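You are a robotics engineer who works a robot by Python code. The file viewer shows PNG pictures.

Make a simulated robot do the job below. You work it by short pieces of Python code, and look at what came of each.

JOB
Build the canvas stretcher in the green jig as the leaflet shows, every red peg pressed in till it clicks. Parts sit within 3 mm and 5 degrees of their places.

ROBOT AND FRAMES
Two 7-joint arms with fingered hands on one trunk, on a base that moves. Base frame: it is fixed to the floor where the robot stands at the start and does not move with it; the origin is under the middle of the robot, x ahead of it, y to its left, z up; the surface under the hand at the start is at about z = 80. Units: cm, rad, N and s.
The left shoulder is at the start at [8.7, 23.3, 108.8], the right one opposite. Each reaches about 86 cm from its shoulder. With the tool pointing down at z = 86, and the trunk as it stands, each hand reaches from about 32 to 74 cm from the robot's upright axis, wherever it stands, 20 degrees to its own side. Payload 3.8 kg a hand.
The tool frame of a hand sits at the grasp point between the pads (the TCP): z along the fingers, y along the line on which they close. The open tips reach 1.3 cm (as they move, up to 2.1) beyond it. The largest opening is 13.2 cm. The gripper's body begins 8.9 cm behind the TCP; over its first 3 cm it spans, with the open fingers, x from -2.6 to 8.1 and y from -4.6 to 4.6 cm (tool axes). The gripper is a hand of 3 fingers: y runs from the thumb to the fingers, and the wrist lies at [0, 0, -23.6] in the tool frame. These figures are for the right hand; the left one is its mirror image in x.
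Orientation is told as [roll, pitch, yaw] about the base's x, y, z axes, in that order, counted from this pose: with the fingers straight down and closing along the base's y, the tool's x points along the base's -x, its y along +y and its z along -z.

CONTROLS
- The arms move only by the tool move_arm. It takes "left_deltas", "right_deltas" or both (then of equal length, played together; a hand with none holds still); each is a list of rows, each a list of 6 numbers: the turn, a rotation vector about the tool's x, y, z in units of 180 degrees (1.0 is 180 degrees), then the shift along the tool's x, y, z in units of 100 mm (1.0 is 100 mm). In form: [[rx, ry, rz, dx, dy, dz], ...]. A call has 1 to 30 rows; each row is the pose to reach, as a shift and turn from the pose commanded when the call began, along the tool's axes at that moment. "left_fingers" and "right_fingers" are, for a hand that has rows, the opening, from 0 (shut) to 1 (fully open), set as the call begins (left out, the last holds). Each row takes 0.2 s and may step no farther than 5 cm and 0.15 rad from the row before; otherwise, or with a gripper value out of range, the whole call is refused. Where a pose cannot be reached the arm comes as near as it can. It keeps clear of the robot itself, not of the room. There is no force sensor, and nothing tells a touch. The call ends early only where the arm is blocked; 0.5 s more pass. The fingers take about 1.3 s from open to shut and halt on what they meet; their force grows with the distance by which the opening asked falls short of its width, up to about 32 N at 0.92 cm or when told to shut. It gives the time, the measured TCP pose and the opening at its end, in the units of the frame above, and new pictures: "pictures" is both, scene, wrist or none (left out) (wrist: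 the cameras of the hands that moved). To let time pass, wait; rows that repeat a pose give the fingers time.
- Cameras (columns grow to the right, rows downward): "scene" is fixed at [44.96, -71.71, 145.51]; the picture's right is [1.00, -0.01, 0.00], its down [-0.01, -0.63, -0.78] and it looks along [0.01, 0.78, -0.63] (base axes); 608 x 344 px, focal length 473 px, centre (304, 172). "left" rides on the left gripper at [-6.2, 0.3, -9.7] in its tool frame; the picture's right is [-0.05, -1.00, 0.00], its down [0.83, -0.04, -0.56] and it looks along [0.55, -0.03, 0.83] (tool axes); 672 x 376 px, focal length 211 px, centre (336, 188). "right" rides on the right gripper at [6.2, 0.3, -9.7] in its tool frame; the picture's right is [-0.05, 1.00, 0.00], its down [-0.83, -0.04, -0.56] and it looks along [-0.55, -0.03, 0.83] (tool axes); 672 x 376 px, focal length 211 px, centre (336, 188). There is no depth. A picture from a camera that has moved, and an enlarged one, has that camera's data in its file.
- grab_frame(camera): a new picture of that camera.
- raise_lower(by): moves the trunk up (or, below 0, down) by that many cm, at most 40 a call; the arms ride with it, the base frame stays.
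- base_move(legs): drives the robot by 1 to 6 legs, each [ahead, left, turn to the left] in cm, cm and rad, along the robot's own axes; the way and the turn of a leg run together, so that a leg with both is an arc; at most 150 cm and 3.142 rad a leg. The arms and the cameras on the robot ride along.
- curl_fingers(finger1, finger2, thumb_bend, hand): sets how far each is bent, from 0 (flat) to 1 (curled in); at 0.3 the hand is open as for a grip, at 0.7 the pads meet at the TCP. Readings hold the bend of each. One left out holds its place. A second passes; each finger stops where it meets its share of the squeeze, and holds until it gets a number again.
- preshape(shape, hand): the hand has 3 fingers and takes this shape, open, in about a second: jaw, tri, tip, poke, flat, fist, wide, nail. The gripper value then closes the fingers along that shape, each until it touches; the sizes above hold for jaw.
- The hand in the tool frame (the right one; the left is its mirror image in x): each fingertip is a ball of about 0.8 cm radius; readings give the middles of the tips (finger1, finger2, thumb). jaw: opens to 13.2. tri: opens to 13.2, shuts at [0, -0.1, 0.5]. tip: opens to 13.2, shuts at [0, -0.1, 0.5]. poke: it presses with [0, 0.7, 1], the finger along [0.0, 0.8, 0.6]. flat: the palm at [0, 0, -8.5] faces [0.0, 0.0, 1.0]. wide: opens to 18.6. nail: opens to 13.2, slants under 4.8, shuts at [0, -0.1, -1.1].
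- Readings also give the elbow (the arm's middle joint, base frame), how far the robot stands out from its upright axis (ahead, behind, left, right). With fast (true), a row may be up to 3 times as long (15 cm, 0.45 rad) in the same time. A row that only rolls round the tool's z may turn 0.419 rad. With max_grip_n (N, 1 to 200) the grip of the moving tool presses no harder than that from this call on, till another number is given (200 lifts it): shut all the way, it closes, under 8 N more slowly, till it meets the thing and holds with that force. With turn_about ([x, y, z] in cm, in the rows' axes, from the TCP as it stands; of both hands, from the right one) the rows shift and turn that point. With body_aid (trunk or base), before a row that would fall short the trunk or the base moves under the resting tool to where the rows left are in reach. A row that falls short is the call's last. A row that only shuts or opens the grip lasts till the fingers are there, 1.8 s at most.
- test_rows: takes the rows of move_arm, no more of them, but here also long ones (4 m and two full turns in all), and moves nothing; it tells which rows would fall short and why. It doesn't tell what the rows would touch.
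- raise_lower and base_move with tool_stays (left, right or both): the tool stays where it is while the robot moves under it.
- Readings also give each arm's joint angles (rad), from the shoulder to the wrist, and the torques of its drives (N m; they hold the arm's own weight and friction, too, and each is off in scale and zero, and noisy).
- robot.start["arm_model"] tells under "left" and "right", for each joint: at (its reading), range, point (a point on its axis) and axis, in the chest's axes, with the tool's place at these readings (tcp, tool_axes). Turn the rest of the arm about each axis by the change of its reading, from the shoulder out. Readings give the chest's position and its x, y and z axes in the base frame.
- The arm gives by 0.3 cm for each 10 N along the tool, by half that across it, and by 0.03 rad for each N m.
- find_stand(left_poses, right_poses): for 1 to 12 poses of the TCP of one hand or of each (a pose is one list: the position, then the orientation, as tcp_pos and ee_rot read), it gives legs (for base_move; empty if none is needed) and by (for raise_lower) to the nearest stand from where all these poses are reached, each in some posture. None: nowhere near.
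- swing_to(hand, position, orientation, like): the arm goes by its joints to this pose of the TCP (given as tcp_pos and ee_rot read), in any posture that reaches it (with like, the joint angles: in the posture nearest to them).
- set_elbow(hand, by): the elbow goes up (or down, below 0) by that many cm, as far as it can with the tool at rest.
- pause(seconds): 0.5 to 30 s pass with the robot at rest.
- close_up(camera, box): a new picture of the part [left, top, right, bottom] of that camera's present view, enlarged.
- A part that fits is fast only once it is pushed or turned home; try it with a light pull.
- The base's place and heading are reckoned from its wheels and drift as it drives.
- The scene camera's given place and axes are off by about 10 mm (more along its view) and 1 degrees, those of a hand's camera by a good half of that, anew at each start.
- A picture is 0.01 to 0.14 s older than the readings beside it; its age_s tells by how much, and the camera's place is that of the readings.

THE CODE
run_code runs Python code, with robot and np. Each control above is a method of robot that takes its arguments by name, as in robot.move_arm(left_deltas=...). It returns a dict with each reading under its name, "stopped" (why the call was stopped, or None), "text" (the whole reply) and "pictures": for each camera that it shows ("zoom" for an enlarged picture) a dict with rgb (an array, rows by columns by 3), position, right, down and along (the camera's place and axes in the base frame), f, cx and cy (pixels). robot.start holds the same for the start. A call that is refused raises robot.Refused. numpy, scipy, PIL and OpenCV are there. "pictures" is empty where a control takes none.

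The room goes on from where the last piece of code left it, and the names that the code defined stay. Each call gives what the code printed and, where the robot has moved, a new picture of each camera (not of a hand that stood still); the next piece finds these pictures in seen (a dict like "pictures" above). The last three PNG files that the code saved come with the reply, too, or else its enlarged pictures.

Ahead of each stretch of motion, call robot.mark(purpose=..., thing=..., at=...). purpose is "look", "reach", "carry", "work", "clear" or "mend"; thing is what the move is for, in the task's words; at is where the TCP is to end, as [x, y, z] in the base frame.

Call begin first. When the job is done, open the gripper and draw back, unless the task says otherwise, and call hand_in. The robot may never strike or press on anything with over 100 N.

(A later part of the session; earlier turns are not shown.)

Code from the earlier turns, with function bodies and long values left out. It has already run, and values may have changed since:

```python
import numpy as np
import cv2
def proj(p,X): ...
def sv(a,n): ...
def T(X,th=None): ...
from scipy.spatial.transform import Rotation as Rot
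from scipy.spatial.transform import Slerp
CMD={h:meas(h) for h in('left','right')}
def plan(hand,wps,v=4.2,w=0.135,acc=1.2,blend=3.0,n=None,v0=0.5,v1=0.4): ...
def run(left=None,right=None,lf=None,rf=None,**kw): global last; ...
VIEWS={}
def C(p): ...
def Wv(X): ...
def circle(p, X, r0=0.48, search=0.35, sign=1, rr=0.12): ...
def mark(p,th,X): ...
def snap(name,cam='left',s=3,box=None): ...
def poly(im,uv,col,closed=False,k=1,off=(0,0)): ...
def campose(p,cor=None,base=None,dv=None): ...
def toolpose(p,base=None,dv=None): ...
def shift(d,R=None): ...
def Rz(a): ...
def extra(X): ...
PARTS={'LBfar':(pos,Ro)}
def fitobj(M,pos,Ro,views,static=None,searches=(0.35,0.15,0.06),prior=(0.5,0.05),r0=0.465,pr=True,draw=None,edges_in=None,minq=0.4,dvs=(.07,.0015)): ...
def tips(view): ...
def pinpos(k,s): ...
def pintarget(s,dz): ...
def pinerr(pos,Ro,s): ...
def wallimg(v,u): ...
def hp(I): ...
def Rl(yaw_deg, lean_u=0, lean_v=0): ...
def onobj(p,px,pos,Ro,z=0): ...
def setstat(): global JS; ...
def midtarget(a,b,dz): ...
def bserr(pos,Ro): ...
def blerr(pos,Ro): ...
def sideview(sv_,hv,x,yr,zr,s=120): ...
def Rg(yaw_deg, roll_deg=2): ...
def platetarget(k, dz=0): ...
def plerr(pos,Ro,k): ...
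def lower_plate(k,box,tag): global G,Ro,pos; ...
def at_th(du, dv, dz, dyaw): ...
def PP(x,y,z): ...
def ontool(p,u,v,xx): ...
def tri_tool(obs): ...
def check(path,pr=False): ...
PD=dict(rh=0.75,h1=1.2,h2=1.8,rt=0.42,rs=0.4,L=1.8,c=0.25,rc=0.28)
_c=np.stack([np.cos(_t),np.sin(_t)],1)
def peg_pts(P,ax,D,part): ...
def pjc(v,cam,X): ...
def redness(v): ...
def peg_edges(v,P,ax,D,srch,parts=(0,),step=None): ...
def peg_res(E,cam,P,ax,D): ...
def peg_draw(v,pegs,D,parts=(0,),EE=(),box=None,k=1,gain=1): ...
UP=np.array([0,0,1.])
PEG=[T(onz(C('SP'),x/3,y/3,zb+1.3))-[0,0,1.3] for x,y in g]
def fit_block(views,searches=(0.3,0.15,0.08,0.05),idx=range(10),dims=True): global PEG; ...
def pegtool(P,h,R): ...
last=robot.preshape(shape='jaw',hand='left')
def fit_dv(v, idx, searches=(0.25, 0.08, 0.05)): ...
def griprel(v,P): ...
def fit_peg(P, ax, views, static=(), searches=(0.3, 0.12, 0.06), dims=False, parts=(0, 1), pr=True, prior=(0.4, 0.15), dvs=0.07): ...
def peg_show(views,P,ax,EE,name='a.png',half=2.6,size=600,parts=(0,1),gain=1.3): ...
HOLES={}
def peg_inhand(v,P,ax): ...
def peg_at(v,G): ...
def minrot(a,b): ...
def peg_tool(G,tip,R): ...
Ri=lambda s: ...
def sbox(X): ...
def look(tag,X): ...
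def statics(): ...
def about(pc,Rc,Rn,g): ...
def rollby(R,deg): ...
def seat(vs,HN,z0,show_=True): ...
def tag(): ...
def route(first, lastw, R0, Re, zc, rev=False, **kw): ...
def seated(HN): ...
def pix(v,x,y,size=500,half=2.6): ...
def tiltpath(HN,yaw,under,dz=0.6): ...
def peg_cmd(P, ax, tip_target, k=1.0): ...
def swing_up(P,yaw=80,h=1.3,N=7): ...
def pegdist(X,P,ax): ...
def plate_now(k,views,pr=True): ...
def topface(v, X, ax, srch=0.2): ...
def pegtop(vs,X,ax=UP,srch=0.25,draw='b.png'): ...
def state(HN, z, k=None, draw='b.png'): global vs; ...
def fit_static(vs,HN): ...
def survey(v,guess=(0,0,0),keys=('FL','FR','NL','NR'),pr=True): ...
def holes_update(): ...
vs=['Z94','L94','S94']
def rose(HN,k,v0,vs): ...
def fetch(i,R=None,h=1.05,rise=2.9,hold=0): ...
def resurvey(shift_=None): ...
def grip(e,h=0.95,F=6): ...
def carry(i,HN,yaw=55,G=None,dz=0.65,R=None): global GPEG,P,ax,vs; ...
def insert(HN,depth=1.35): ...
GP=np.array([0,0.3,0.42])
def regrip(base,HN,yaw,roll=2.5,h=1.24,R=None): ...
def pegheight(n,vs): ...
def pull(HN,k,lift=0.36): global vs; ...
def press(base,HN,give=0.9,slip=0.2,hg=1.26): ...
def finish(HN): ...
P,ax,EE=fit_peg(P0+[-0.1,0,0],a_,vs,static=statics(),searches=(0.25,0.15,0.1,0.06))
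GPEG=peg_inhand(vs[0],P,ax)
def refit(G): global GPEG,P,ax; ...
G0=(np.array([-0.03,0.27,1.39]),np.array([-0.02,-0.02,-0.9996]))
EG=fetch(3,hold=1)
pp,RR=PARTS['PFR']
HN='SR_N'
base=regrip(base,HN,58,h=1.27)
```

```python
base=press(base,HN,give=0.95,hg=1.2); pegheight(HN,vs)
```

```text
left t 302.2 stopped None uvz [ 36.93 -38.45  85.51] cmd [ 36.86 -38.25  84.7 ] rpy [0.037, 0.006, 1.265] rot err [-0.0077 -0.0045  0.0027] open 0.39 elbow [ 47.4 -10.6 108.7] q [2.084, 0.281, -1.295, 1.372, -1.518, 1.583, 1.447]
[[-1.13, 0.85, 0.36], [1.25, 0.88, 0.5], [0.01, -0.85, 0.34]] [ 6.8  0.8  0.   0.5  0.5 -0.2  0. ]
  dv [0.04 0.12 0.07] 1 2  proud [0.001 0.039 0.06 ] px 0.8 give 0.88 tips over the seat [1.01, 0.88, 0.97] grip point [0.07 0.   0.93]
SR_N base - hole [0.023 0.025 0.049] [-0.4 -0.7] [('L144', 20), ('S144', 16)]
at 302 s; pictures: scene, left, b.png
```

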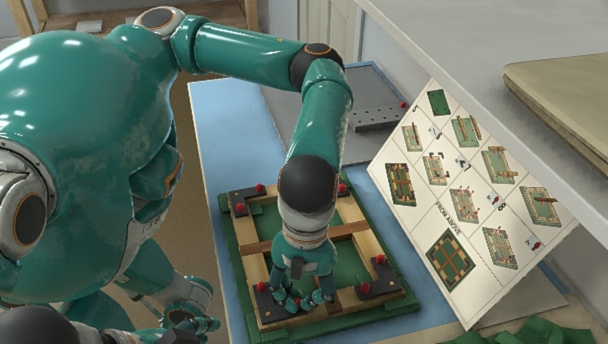

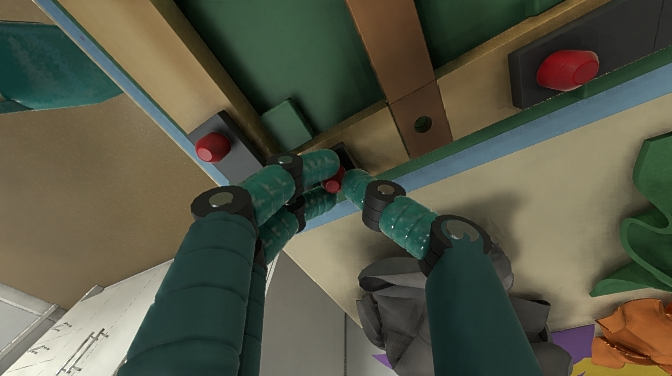

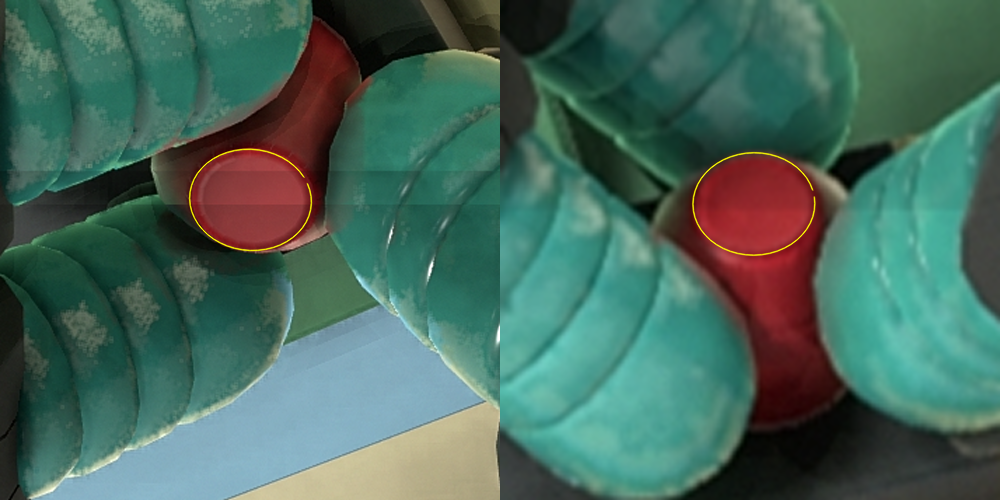

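```python
base=pull(HN,'NR',lift=0.33); pegheight(HN,vs)
snap('SW1','scene',6,[210,160,440,344])
for n_ in('N_R','SR_F'): pegheight(n_,[vs[0],vs[1],'SW1'])
```

```text
left t 302.9 stopped None uvz [ 37.02 -38.42  85.8 ] cmd [ 36.86 -38.25  85.91] rpy [0.039, 0.0, 1.266] rot err [-0.0014 -0.0044  0.0037] open 0.26 elbow [ 47.6 -10.6 108.9] q [2.089, 0.281, -1.292, 1.374, -1.511, 1.59, 1.449]
[[-1.22, 0.9, 0.53], [1.25, 0.88, 0.5], [0.01, -0.94, 0.4]]
  dv [-0.08  0.08 -0.03] 1 2  proud [0.008 0.039 0.07 ] px 0.0 give -0.14 tips over the seat [1.03, 1.06, 1.09] grip point [0.03 0.03 1.12]
the part under the peg rose by 0.021 [-0.01   0.011]
SR_N base - hole [-0.002  0.032  0.045] [ 0.  -0.6] [('L145', 21), ('S145', 18)]
N_R base - hole [0.031 0.064 0.059] [-0.8  0.3] [('L145', 60), ('SW1', 60)]
SR_F base - hole [-0.06  -0.01   0.071] [ 2.  -0.5] [('L145', 60), ('SW1', 60)]
at 303 s; pictures: scene, b.png, a.png
```

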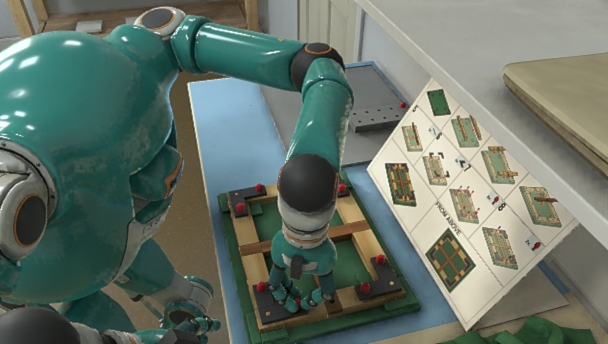

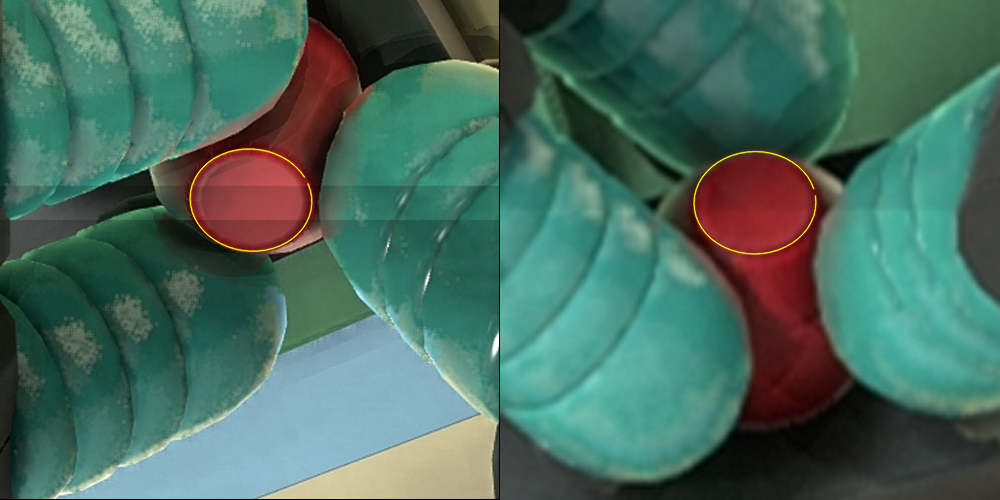

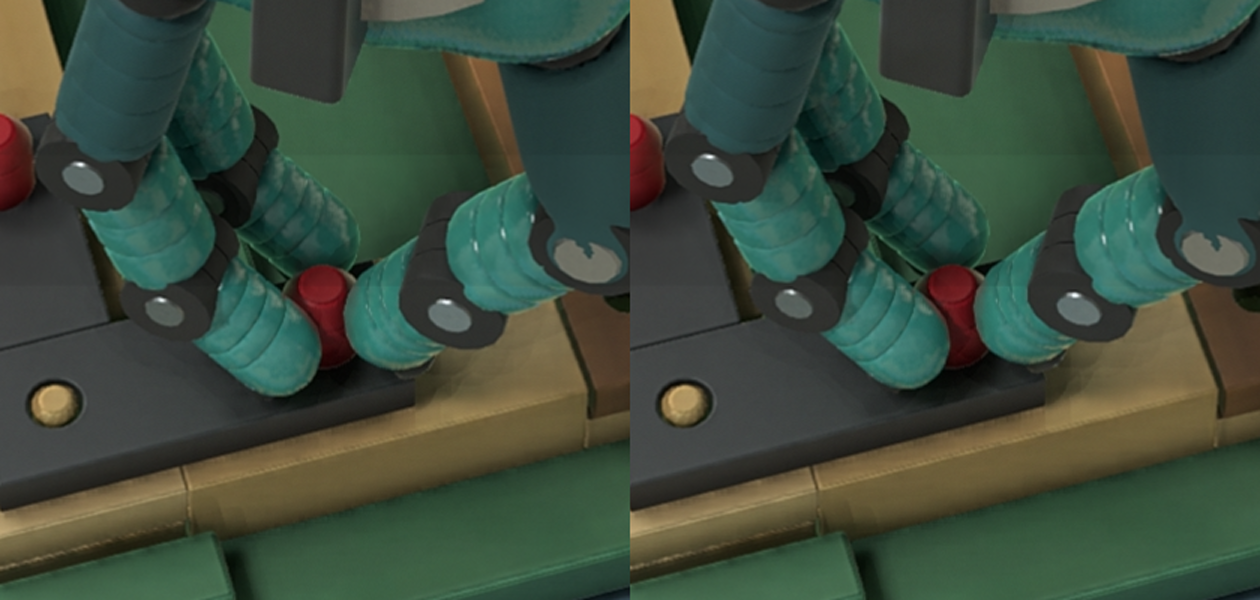

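```python
finish(HN)
print(GP, PEG[9],PEG[4])
import io,contextlib
def tryfetch(i,R):
    p0,R0=CMD['left']; pe=pegtool(PEG[i],1.05,R)
    sl=Slerp([0,1],Rot.from_matrix([R0,R]))
    wps=[(p0+[0,0,2.9],R0),(Wv(np.array([55,1.5,88.6])),sl(0.68).as_matrix()),(pe+[0,0,3.0],R),(pe,R)]
    path=plan('left',wps,v=4.6,acc=1.1,blend=1.7)
    s=io.StringIO()
    with contextlib.redirect_stdout(s): w=check(path)
    return s.getvalue().strip()
for i in(4,9):
  for yaw in(50,110,130,145,160):
    for lean in(6,12):
        print(i,yaw,lean,tryfetch(i,Rl(yaw,lean)))
```

```text
[0.   0.3  0.42] [78.60159166 14.13719035 82.81239505] [78.59165012 10.55261475 82.81239505]
4 50 6 check 20 {'shelf': 3.4, 'bracket': 4.3, 'leaflet': 3.1, 'wall': -0.4, 'joint': 0.26, 'err': 0} end elbow [ 51.4  26.9 109.9] [ 1.65  1.47 -1.2   1.3  -1.52  1.41 -0.01]
4 50 12 check 20 {'shelf': 3.1, 'bracket': 5.1, 'leaflet': 3.3, 'wall': 0.1, 'joint': 0.21, 'err': 0} end elbow [ 50.3  28.6 110.8] [ 1.64  1.54 -1.23  1.44 -1.58  1.3   0.09]
4 110 6 check 20 {'shelf': 3.2, 'bracket': 4.1, 'leaflet': 5.3, 'wall': -1.5, 'joint': 0.26, 'err': 0} end elbow [ 51.4  26.9 110.2] [ 1.66  1.48 -1.23  1.3  -1.5   1.4   1.03]
4 110 12 check 20 {'shelf': 3.0, 'bracket': 5.0, 'leaflet': 5.7, 'wall': -1.0, 'joint': 0.2, 'err': 0} end elbow [ 50.2  28.7 110.9] [ 1.65  1.55 -1.25  1.44 -1.57  1.29  1.13]
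4 130 6 check 20 {'shelf': 3.1, 'bracket': 4.1, 'leaflet': 5.6, 'wall': -0.4, 'joint': 0.25, 'err': 0} end elbow [ 51.3  27.  110.3] [ 1.67  1.49 -1.24  1.3  -1.5   1.39  1.38]
4 130 12 check 20 {'shelf': 3.0, 'bracket': 5.0, 'leaflet': 6.3, 'wall': 0.1, 'joint': 0.2, 'err': 0} end elbow [ 50.2  28.7 111. ] [ 1.65  1.55 -1.26  1.44 -1.57  1.29  1.48]
4 145 6 check 20 {'shelf': 3.1, 'bracket': 4.1, 'leaflet': 5.5, 'wall': 0.8, 'joint': 0.25, 'err': 0} end elbow [ 51.3  27.1 110.4] [ 1.67  1.49 -1.25  1.3  -1.5   1.39  1.65]
4 145 12 check 20 {'shelf': 2.9, 'bracket': 5.0, 'leaflet': 5.6, 'wall': 1.3, 'joint': 0.19, 'err': 0} end elbow [ 50.1  28.8 111. ] [ 1.65  1.56 -1.26  1.45 -1.57  1.28  1.74]
4 160 6 check 20 {'shelf': 3.0, 'bracket': 4.1, 'leaflet': 4.5, 'wall': 1.1, 'joint': 0.25, 'err': 0} end elbow [ 51.2  27.1 110.5] [ 1.68  1.49 -1.26  1.31 -1.49  1.39  1.91]
4 160 12 check 20 {'shelf': 2.9, 'bracket': 5.1, 'leaflet': 4.6, 'wall': 2.5, 'joint': 0.19, 'err': 0} end elbow [ 50.1  28.8 111.1] [ 1.65  1.56 -1.26  1.45 -1.57  1.28  2.  ]
9 50 6 check 20 {'shelf': 3.3, 'bracket': 2.2, 'leaflet': 3.9, 'wall': -0.4, 'joint': 0.26, 'err': 0} end elbow [ 50.4  28.6 110.4] [ 1.61  1.54 -1.21  1.29 -1.48  1.38 -0.08]
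9 50 12 check 20 {'shelf': 3.1, 'bracket': 3.5, 'leaflet': 4.0, 'wall': 0.1, 'joint': 0.21, 'err': 0} end elbow [ 49.1  30.2 111.4] [ 1.61  1.61 -1.24  1.44 -1.54  1.26  0.01]
9 110 6 check 20 {'shelf': 3.2, 'bracket': 2.1, 'leaflet': 5.4, 'wall': -1.5, 'joint': 0.25, 'err': 0} end elbow [ 50.3  28.6 110.7] [ 1.63  1.54 -1.24  1.29 -1.47  1.37  0.96]
9 110 12 check 20 {'shelf': 3.0, 'bracket': 3.3, 'leaflet': 5.8, 'wall': -1.0, 'joint': 0.2, 'err': 0} end elbow [ 49.   30.3 111.5] [ 1.62  1.62 -1.26  1.43 -1.53  1.25  1.05]
9 130 6 check 20 {'shelf': 3.1, 'bracket': 2.0, 'leaflet': 6.2, 'wall': -0.4, 'joint': 0.25, 'err': 0} end elbow [ 50.2  28.7 110.8] [ 1.64  1.55 -1.25  1.29 -1.47  1.37  1.31]
9 130 12 check 20 {'shelf': 3.0, 'bracket': 3.3, 'leaflet': 6.5, 'wall': 0.1, 'joint': 0.19, 'err': 0} end elbow [ 48.9  30.4 111.6] [ 1.62  1.62 -1.27  1.44 -1.53  1.25  1.4 ]
9 145 6 check 20 {'shelf': 3.1, 'bracket': 2.0, 'leaflet': 6.6, 'wall': 0.8, 'joint': 0.25, 'err': 0} end elbow [ 50.2  28.7 110.9] [ 1.64  1.55 -1.26  1.29 -1.46  1.37  1.57]
9 145 12 check 20 {'shelf': 3.0, 'bracket': 3.3, 'leaflet': 7.0, 'wall': 1.3, 'joint': 0.19, 'err': 0} end elbow [ 48.9  30.4 111.7] [ 1.62  1.62 -1.27  1.44 -1.53  1.25  1.66]
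9 160 6 check 20 {'shelf': 3.0, 'bracket': 2.0, 'leaflet': 6.4, 'wall': 1.1, 'joint': 0.25, 'err': 0} end elbow [ 50.1  28.8 110.9] [ 1.65  1.55 -1.26  1.3  -1.46  1.36  1.83]
9 160 12 check 20 {'shelf': 3.0, 'bracket': 3.3, 'leaflet': 6.5, 'wall': 2.5, 'joint': 0.19, 'err': 0} end elbow [ 48.8  30.5 111.7] [ 1.62  1.63 -1.27  1.44 -1.53  1.25  1.93]
at 303 s; pictures: none, as the robot has not moved
```

```python
snap('SH','scene',4,[230,150,400,330]); p=C('SH'); im=VIEWS['SH']['rgb'].copy()
t,R=toolpose(VIEWS[vs[0]])
for c,r_ in[((0,-6,-4),1.3),((0,6,-4),2.0),((0,0,-12),4.6),((3.8,0,-12.5),1.8),((-6.5,0,-12),2.0),((0,0,-23.6),3.7)]:
    X=t+R@np.array(c); uv=proj(p,X); k=p['f']/((X-p['position'])@p['along']); poly(im,uv+r_*k*_c,(255,0,255))
sv(im,'a.png')
names=[k for k in VIEWS if k.startswith('L1')]; print(names[-12:])
v='L139' if 'L139' in VIEWS else names[-7]
p=C(v); im=VIEWS[v]['rgb'].copy(); print(T(p['position']).round(1))
for u_,col in((82,(0,255,0)),(83,(255,255,0)),(84,(255,0,255))):
    poly(im,proj(p,Wv(np.c_[np.full(30,u_),np.linspace(-2,22,30),np.full(30,80.0)])),col)
sv(im,'b.png')
```

```text
['L132', 'L134', 'L135', 'L136', 'L137', 'L138', 'L139', 'L141', 'L142', 'L143', 'L144', 'L145']
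[79.5 15.5 93.9]
at 303 s; pictures: a.png
```

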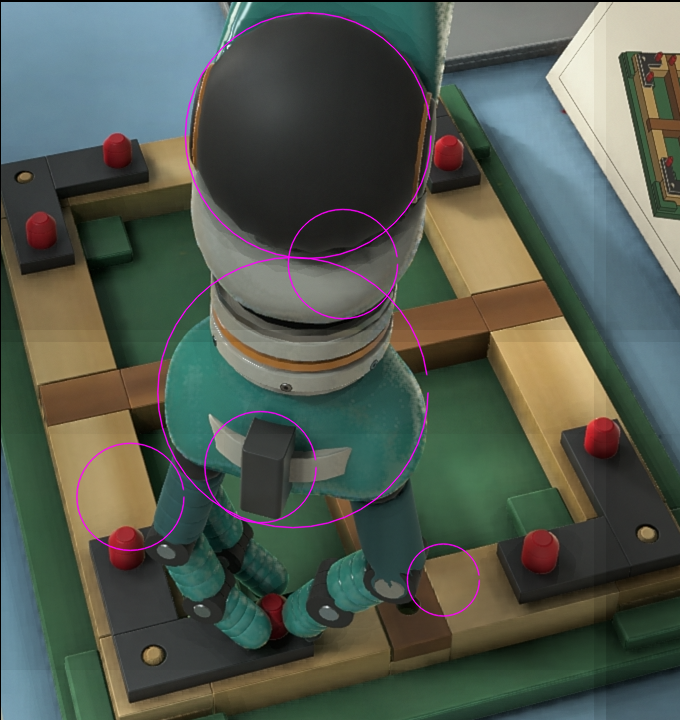

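View /tmp/b.png

```text
The path /tmp/b.png does not exist. Please provide a valid path.
```

```python
print(im.shape)
sv(cv2.resize(im,None,fx=0.7,fy=0.7,interpolation=cv2.INTER_AREA),'w1.png')
```

```text
(1128, 2016, 3)
at 303 s; pictures: w1.png
```

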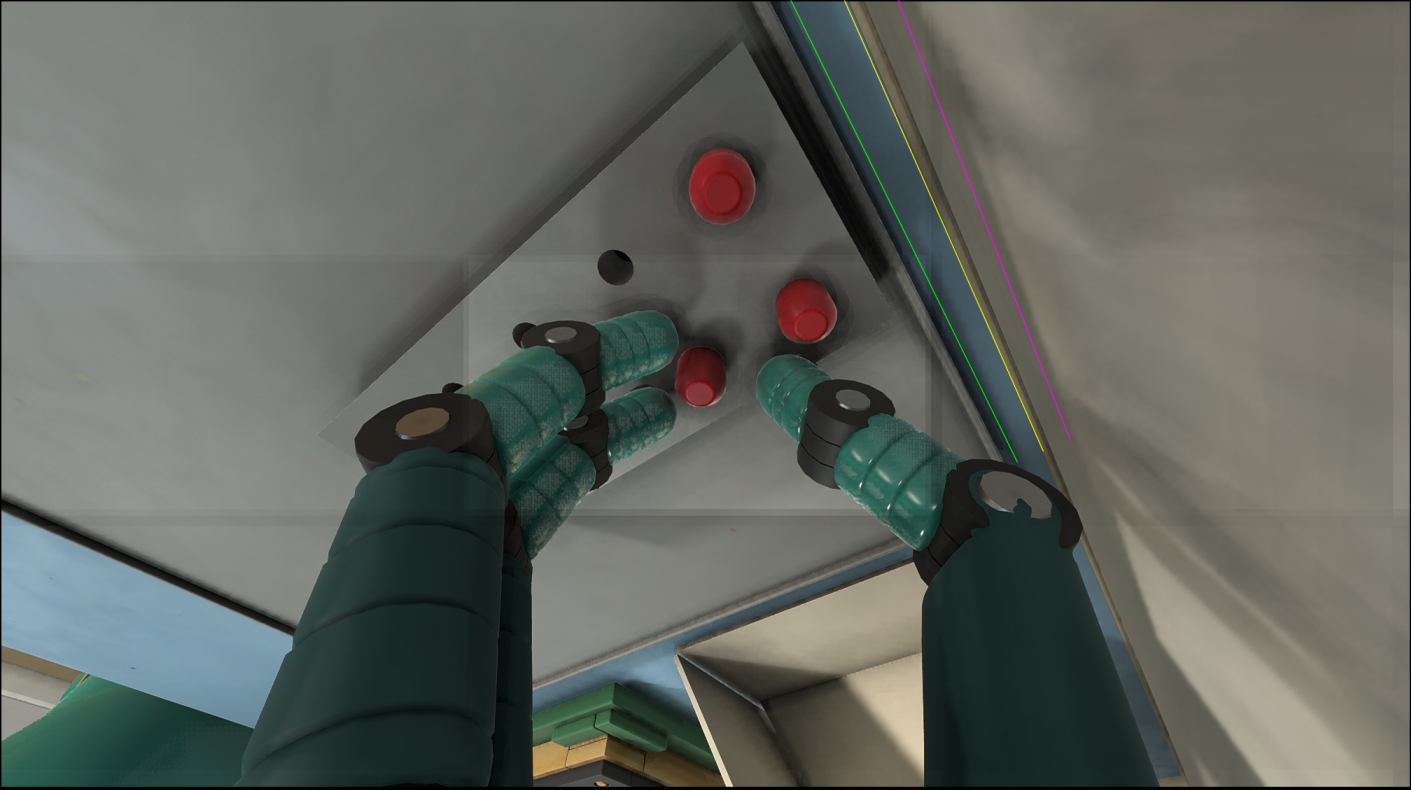

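```python
RQ=Rl(147,5)
print(tryfetch(4,RQ))
EG=fetch(4,R=RQ,h=1.1,hold=1); n=resurvey()
```

```text
check 20 {'shelf': 3.1, 'bracket': 4.0, 'leaflet': 5.3, 'wall': 0.9, 'joint': 0.26, 'err': 0} end elbow [ 51.5  26.8 110.3] [ 1.68  1.48 -1.25  1.28 -1.49  1.41  1.66]
check 19 {'shelf': 3.6, 'bracket': 3.9, 'leaflet': 2.8, 'wall': 0.9, 'joint': 0.37, 'err': 0} end elbow [ 51.5  26.8 110.3] [ 1.68  1.48 -1.25  1.28 -1.49  1.41  1.66]
left t 307.9 stopped None uvz [78.75 10.91 84.29] cmd [78.72 10.8  84.35] rpy [-0.049, 0.075, 2.819] rot err [ 0.0007 -0.0022  0.0052] open 2.0 elbow [ 51.6  27.  110.1] q [1.676, 1.473, -1.251, 1.271, -1.487, 1.405, 1.667]
dv [ 0.041 -0.001  0.036] [(4, 55), (9, 59)]
grip point - peg base [0.07 0.09 1.08] tips [[-1.75, -0.5, 0.81], [0.24, -1.86, 0.98], [1.3, 2.03, 1.14]] radial [1.82, 1.88, 2.41]
moved [('FL', [0.0, -0.0], 0.0), ('FR', [0.09, 0.02], 0.006), ('NL', [-0.0, -0.0], 0.001), ('NR', [0.01, 0.01], -0.0), ('BL', [0.0, 0.03], -0.0)]
pegs (a flush one reads z 0.065) [('F_L', [-0.01, 0.0, 0.07]), ('SL_F', [-0.03, 0.01, 0.04]), ('F_R', [-0.06, 0.03, -0.0]), ('SR_F', [-0.08, 0.04, 0.03]), ('N_L', [-0.01, -0.0, 0.12]), ('SL_N', [0.0, -0.0, 0.03]), ('N_R', [0.02, -0.0, 0.14]), ('SR_N', [-0.01, -0.0, 0.13])]
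at 308 s; pictures: scene, left, c.png, a.png
```

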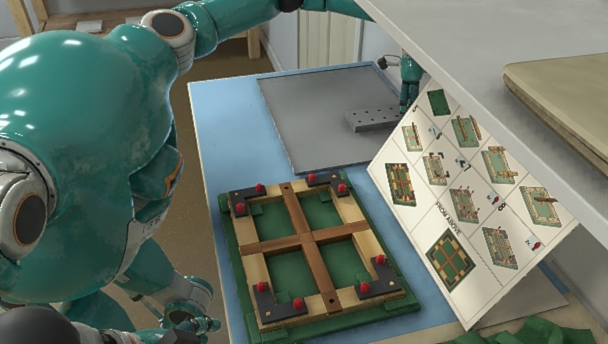

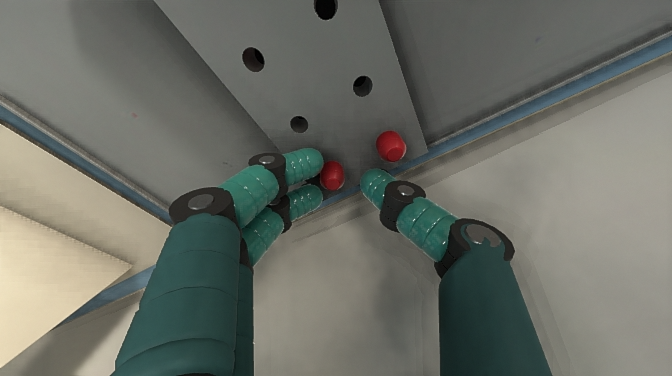

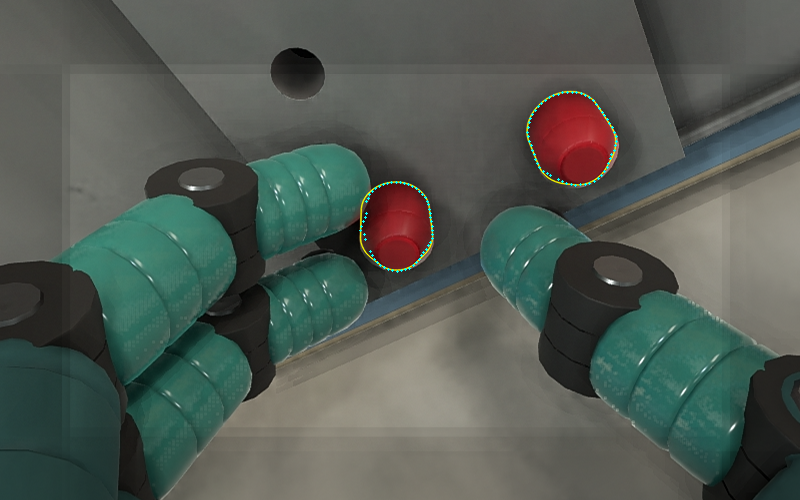

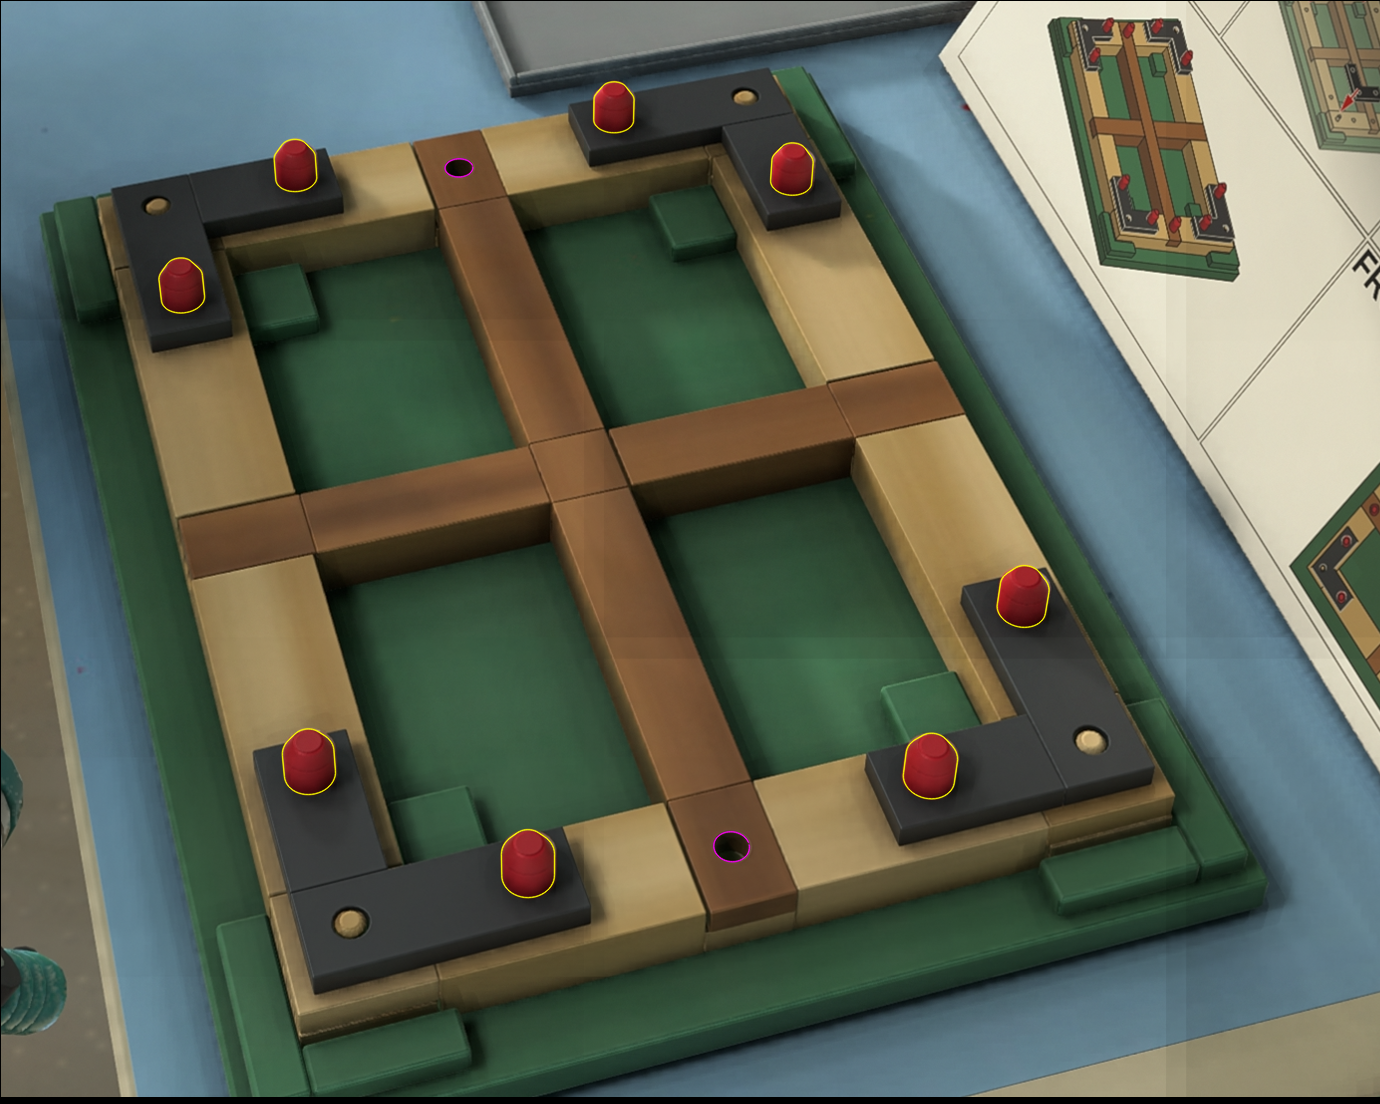

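```python
pp,RR=PARTS['PFR']; PARTS['PFR']=(pp-[0.09,0.02,0],Rz(-0.006)@RR); holes_update()
def grip2(e,Rn,h,F=6):
    pc,Rc=CMD['left']; d=np.array([-e[0]*0.8,-e[1]*0.8,h-e[2]])
    pe=pc+Rc@GP+Wv(d)-Rn@GP
    path=[(pe,Rn)]*3; check(path)
    mark('reach','red peg',pe); run(left=path,lf=0,max_grip_n=F); print(last['left_fingertips'])
RQ2=Rl(147,5,-1.5)
grip2(EG,RQ2,1.03)
a=RQ2.T@UP; GQ=(GP-1.0*a+[-0.02,-0.03,0],a); print(GQ)
HN='BL_R'; carry(4,HN,51,G=GQ,R=Rg(51,1.5))
def refit2(G):
    global P,ax,GPEG
    best=None; dv0=VIEWS[vs[0]]['dv'].copy()
    for gy,gx in((0,0),(0.07,0),(-0.07,0),(-0.14,0),(0,0.08),(0,-0.08)):
        a=G[1]+[gx,gy,0]; a/=np.linalg.norm(a)
        for w in vs[:2]: VIEWS[w]['dv']=dv0.copy()
        p_,a_,EE=fit_peg(*peg_at(vs[0],(G[0],a)),vs,static=statics(),searches=(0.25,0.12,0.06),pr=False)
        cam={v:campose(VIEWS[v]) for v in vs}; r=np.concatenate([peg_res(e,cam[e[0]],p_,a_,PD)/e[3] for e in EE]); sc=np.sum(np.exp(-(r/0.025)**2))
        print((gy,gx),round(sc,1),len(r),(p_-PD['L']*a_-HOLES[HN]).round(2),np.degrees(a_[:2]).round(1))
        if best is None or sc>best[0]: best=(sc,p_,a_,EE,VIEWS[vs[0]]['dv'].copy())
    _,P,ax,EE,dv=best
    for w in vs[:2]: VIEWS[w]['dv']=dv.copy()
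    peg_show([vs[0],vs[2]],P,ax,EE,size=500); GPEG=peg_inhand(vs[0],P,ax); print(np.round(GPEG,3).tolist(),'tip - hole',(P-PD['L']*ax-HOLES[HN]).round(3))
refit2(GQ)
```

```text
check 3 {'shelf': 6.6, 'bracket': 5.3, 'leaflet': 8.5, 'wall': 0.9, 'joint': 0.62, 'err': 0} end elbow [ 51.3  27.1 110.3] [ 1.67  1.49 -1.24  1.28 -1.46  1.39  1.65]
left t 309.0 stopped None uvz [78.69 10.87 84.22] cmd [78.66 10.74 84.29] rpy [-0.03, 0.089, 2.813] rot err [ 0.0036 -0.0029 -0.0011] open 0.3 elbow [ 51.4  26.7 110.6] q [1.665, 1.484, -1.243, 1.276, -1.47, 1.388, 1.655]
[[-1.21, 1.15, 0.52], [1.17, 0.99, 0.6], [0.0, -1.06, 0.34]]
(array([-0.1073255 ,  0.29553701,  1.41585246]), array([ 0.0873255 , -0.02553701, -0.99585246]))
check 20 {'shelf': 3.2, 'bracket': 2.9, 'leaflet': 2.5, 'wall': 0.9, 'joint': 0.41, 'err': 0} end elbow [ 50.2  -7.2 109.1] [ 2.06  0.41 -1.26  1.41 -1.54  1.53  1.22]
left t 313.4 stopped None uvz [ 42.5  -38.27  86.9 ] cmd [ 42.44 -38.27  87.07] rpy [-0.024, 0.089, 1.142] rot err [-0.0007  0.0021  0.004 ] open 0.26 elbow [ 50.1  -7.4 108.9] q [2.049, 0.405, -1.258, 1.396, -1.553, 1.531, 1.218]
[[-1.21, 1.15, 0.52], [1.21, 0.8, 0.47], [0.0, -0.89, 0.32]]
  dv [ 0.05  0.03 -0.02] 0 2  peg base [ 42.318 -38.03   85.365] tip [ 42.474 -37.944  83.823] tilt deg [-5.8 -3.2] sd [0.017 0.039 0.057 0.005 0.007] dv [ 0.01 -0.02 -0.01] []
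   [('Z148', 0, 24, 0.011), ('Z148', 1, 19, 0.005), ('L148', 0, 27, 0.009), ('L148', 1, 19, 0.006), ('S148', 0, 17, 0.033), ('S148', 1, 33, 0.008)] static []
[[-0.219, 0.347, 1.504], [0.194, 0.019, -0.981]] tip - hole [0.246 0.173 0.383]
(0, 0) 98.7 138 [0.25 0.17 0.38] [-5.8 -3.2]
(0.07, 0) 98.5 138 [0.25 0.17 0.39] [-5.8 -3.1]
(-0.07, 0) 98.8 138 [0.25 0.17 0.38] [-5.7 -3.2]
(-0.14, 0) 98.7 138 [0.25 0.17 0.38] [-5.7 -3.2]
(0, 0.08) 98.7 138 [0.25 0.17 0.38] [-5.7 -3.2]
(0, -0.08) 98.7 138 [0.24 0.17 0.38] [-5.7 -3.2]
[[-0.218, 0.346, 1.506], [0.194, 0.019, -0.981]] tip - hole [0.245 0.173 0.384]
at 313 s; pictures: scene, left, a.png
```

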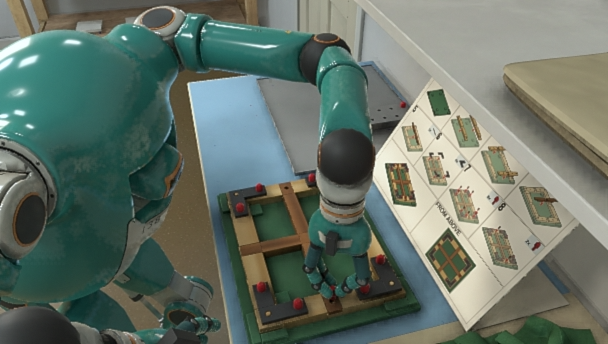

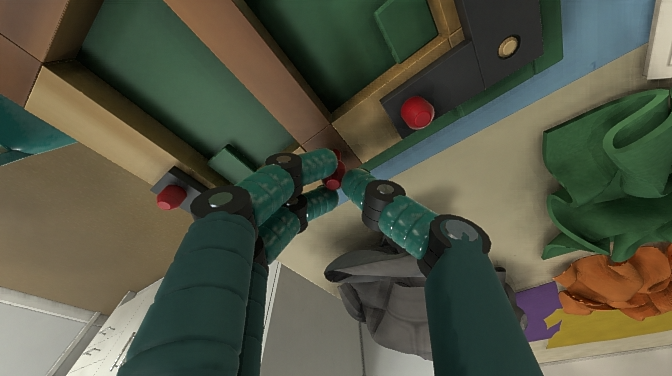

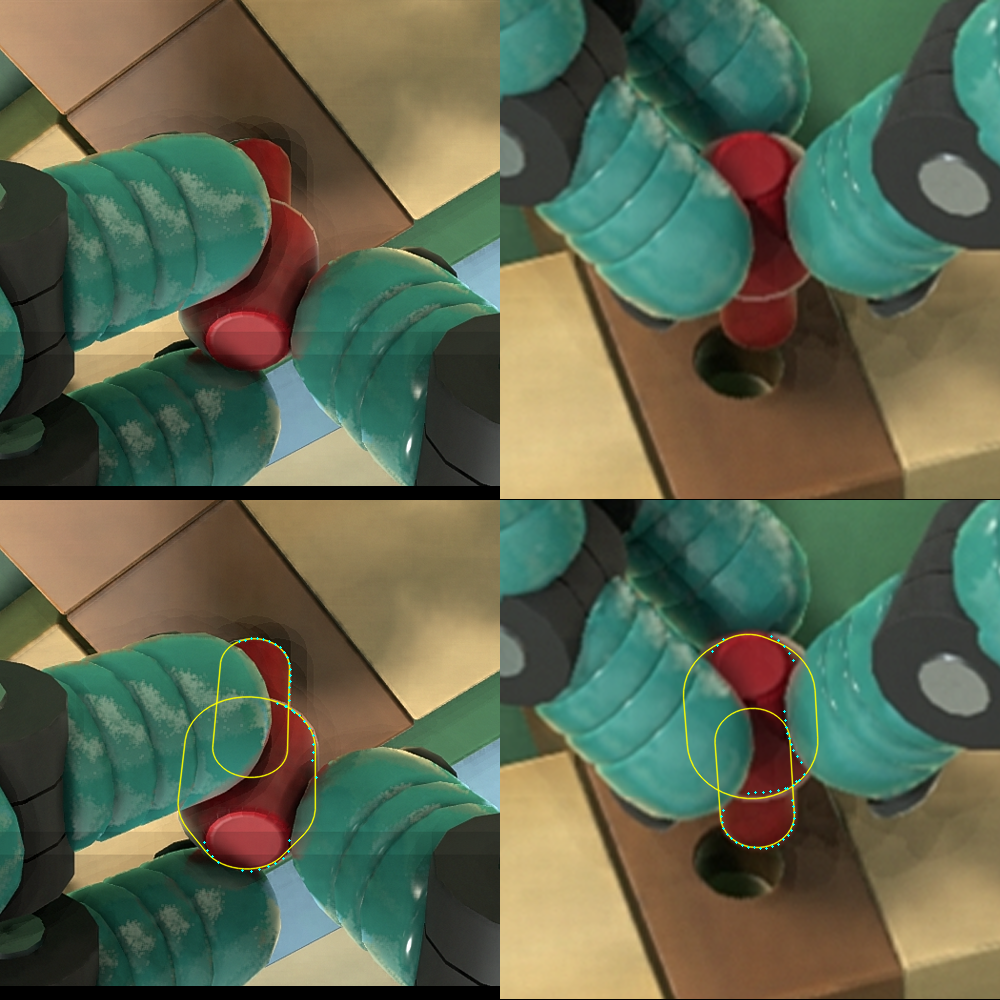

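```python
fit_static(vs,None)
P,ax,EE=fit_peg(P,ax,vs,static=(),searches=(0.1,0.06),dvs=0.02); print((P-PD['L']*ax-HOLES[HN]).round(3))
c_,r_,q_,sd_=circle(C(vs[2]),HOLES[HN],0.467,0.12,rr=0.04); print((c_-HOLES[HN]).round(3),r_,q_,sd_)
base=insert(HN,depth=1.4)
```

```text
dv [ 0.05  0.03 -0.02] 0 2  peg base [ 42.335 -38.004  85.314] tip [ 42.491 -37.911  83.772] tilt deg [-5.8 -3.5] sd [0.009 0.013 0.019 0.005 0.006] dv [ 0.03  0.03 -0.02] []
   [('Z148', 0, 23, 0.011), ('Z148', 1, 19, 0.006), ('L148', 0, 27, 0.01), ('L148', 1, 19, 0.005), ('S148', 0, 17, 0.038), ('S148', 1, 33, 0.009)] static []
[0.264 0.206 0.332]
[-0.041 -0.034  0.   ] 0.42361973987806556 0.5186983 0.032564225383959054
left t 314.7 stopped None uvz [ 42.49 -38.25  85.52] cmd [ 42.41 -38.32  85.34] rpy [0.009, 0.18, 1.143] rot err [-0.003   0.0035  0.0005] open 0.21 elbow [ 50.8  -6.1 107. ] q [1.986, 0.435, -1.23, 1.407, -1.539, 1.468, 1.18]
[[-1.21, 1.15, 0.52], [1.22, 0.65, 0.39], [0.01, -0.82, 0.4]]
  dv [ 0.07 -0.08  0.03] 0 2  proud [-0.068 -0.041  0.645] px 3.2 give 0.21 tips over the seat [1.39, 1.95, 1.71] grip point [ 0.03 -0.1   1.69]
at 315 s; pictures: scene, left, b.png
```

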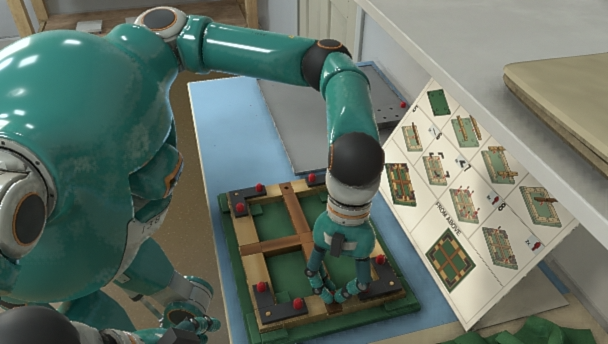

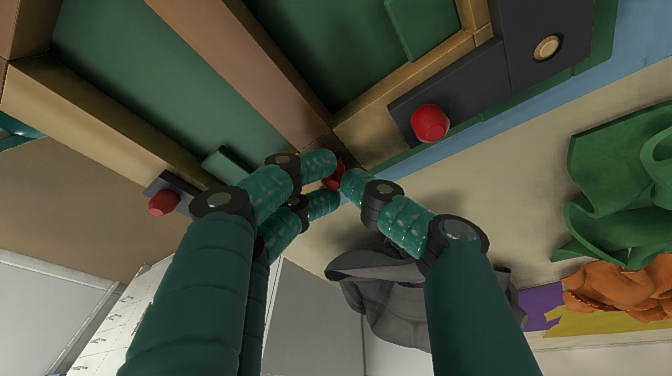

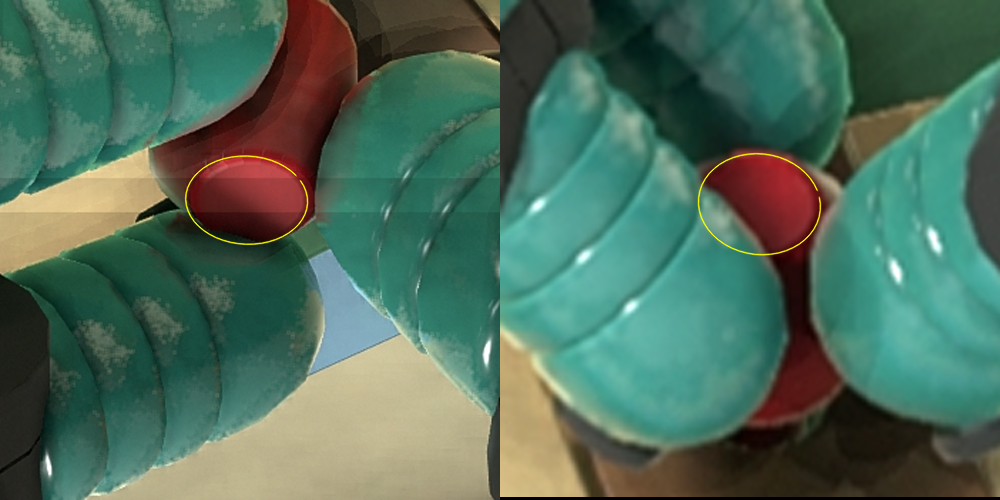

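```python
def regrip(base,HN,yaw,roll=2.5,h=1.24,R=None):
    pc,Rc=CMD['left']; Rn=Rg(yaw,roll) if R is None else R; sl=Slerp([0,1],Rot.from_matrix([Rc,Rn]))
    pe=pegtool(HOLES[HN]+[-0.08,0.1,0],base[2]-HOLES[HN][2]+h+0.13,Rn)
    path=[(pc+[0,0,0.2],Rc),(pe*0.6+pc*0.4,sl(0.55).as_matrix()),(pe,Rn)]
    mark('work','red peg',pe); run(left=path,lf=1.4/13.2)
    return state(HN,base[2]-HOLES[HN][2])
base=regrip(base,HN,51,h=1.28)
```

```text
left t 315.8 stopped None uvz [ 42.55 -38.29  85.56] cmd [ 42.39 -38.22  85.9 ] rpy [0.047, 0.0, 1.143] rot err [0.0014 0.0031 0.0029] open 1.33 elbow [ 48.4  -9.4 108.7] q [2.07, 0.321, -1.292, 1.253, -1.518, 1.607, 1.162]
  dv [0.   0.1  0.11] 0 2  proud [-0.024  0.149  0.654] px 2.8 give -0.23 tips over the seat [1.77, 1.86, 1.72] grip point [0.1  0.13 1.83]
at 316 s; pictures: scene, left, b.png
```

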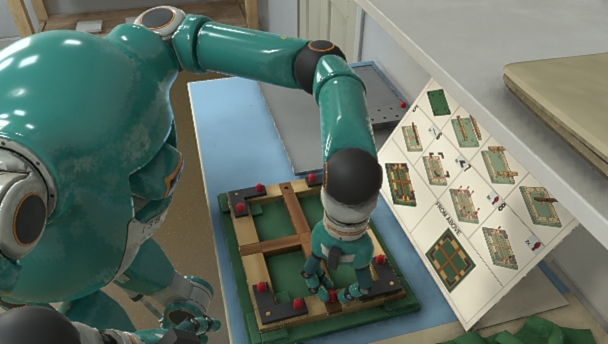

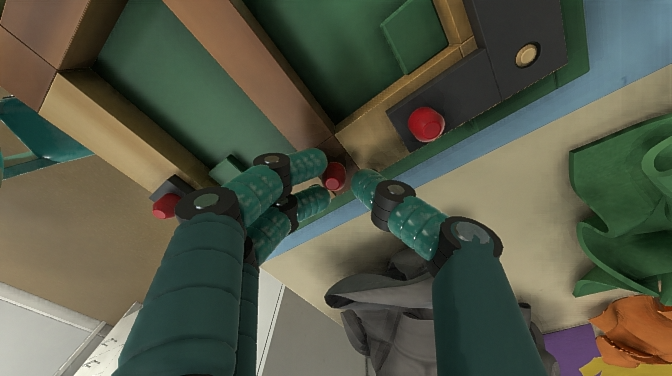

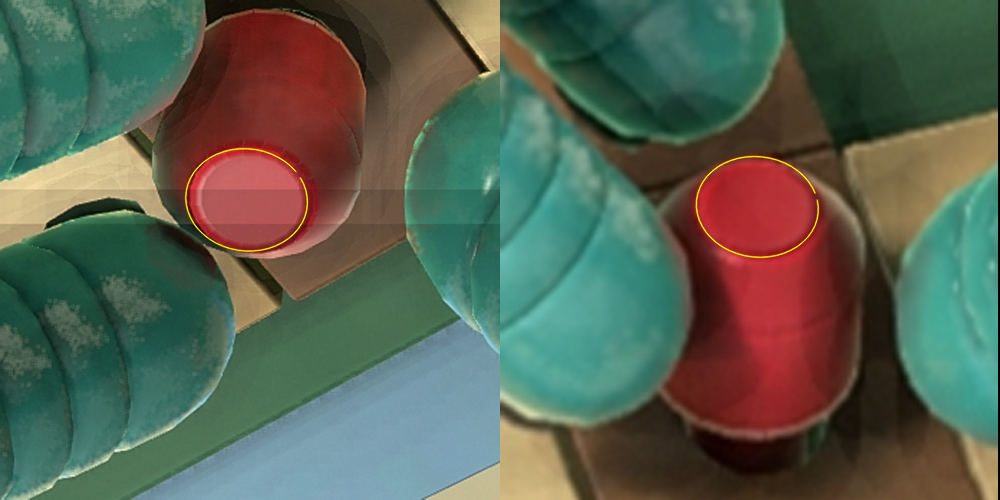

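```python
base=press(np.r_[HOLES[HN][:2]+[-0.02,0.05],base[2]],HN,give=0.95,hg=1.22); pegheight(HN,vs)
```

```text
left t 317.4 stopped None uvz [ 42.52 -38.46  84.68] cmd [ 42.28 -38.22  83.92] rpy [0.039, 0.001, 1.144] rot err [-0.0028 -0.0038  0.0039] open 0.43 elbow [ 48.7  -9.7 108.2] q [2.056, 0.314, -1.3, 1.251, -1.536, 1.588, 1.164]
[[-1.18, 1.01, 0.47], [1.23, 0.92, 0.56], [0.02, -0.84, 0.28]] [ 7.2  0.8  0.2 -0.2  0.4 -0.1 -0. ]
  dv [-0.03  0.08  0.09] 0 2  proud [-0.057  0.024  0.066] px 2.9 give 0.85 tips over the seat [0.9, 0.81, 1.02] grip point [ 0.03 -0.06  0.92]
BL_R base - hole [-0.023  0.023  0.059] [-0.9 -1. ] [('L151', 22), ('S151', 16)]
at 317 s; pictures: scene, left, b.png
```

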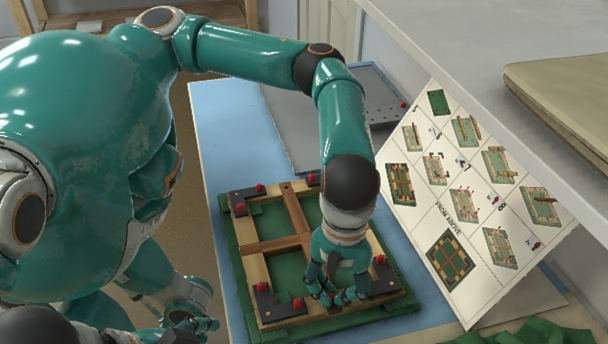

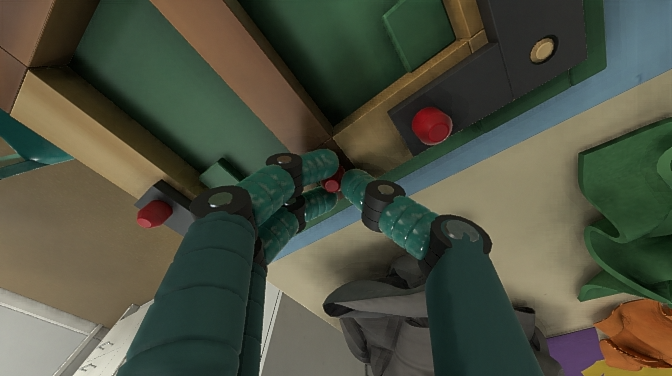

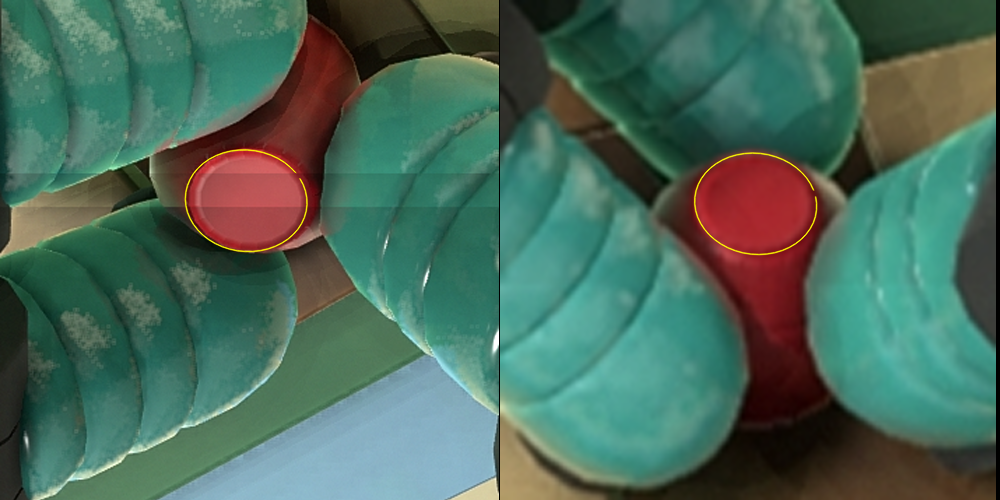

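```python
t,R=toolpose(VIEWS[vs[0]]); g=(t-CMD['left'][0])[2]+0.33; v0=vs
path=[shift((0,0,g*0.6)),shift((0,0,g))]
mark('work','red peg',path[-1][0]); run(left=path); print(last['left_fingertips'])
base=state(HN,0.15); pegheight(HN,vs)
snap('SW2','scene',6,[210,160,440,344])
for n_ in('SR_N','SR_F'): pegheight(n_,[vs[0],vs[1],'SW2'])
```

```text
left t 318.1 stopped None uvz [ 42.55 -38.38  84.88] cmd [ 42.28 -38.22  85.1 ] rpy [0.043, 0.0, 1.142] rot err [-0.0003 -0.0006  0.0019] open 0.35 elbow [ 48.4  -9.6 108.2] q [2.059, 0.316, -1.299, 1.257, -1.529, 1.595, 1.166]
[[-1.18, 1.01, 0.47], [1.23, 0.92, 0.56], [0.0, -0.88, 0.29]]
  dv [-0.08  0.03  0.07] 0 2  proud [-0.057  0.049  0.079] px 2.7 give -0.15 tips over the seat [1.09, 0.99, 1.19] grip point [ 0.   -0.01  1.11]
BL_R base - hole [-0.037  0.049  0.069] [-0.6 -1.1] [('L152', 23), ('S152', 17)]
SR_N base - hole [-0.009  0.027  0.099] [-0.4  1.1] [('SW2', 60)]
SR_F base - hole [-0.054  0.047  0.161] [ 1.4 -1.7] [('L152', 60)]
at 318 s; pictures: scene, b.png
```

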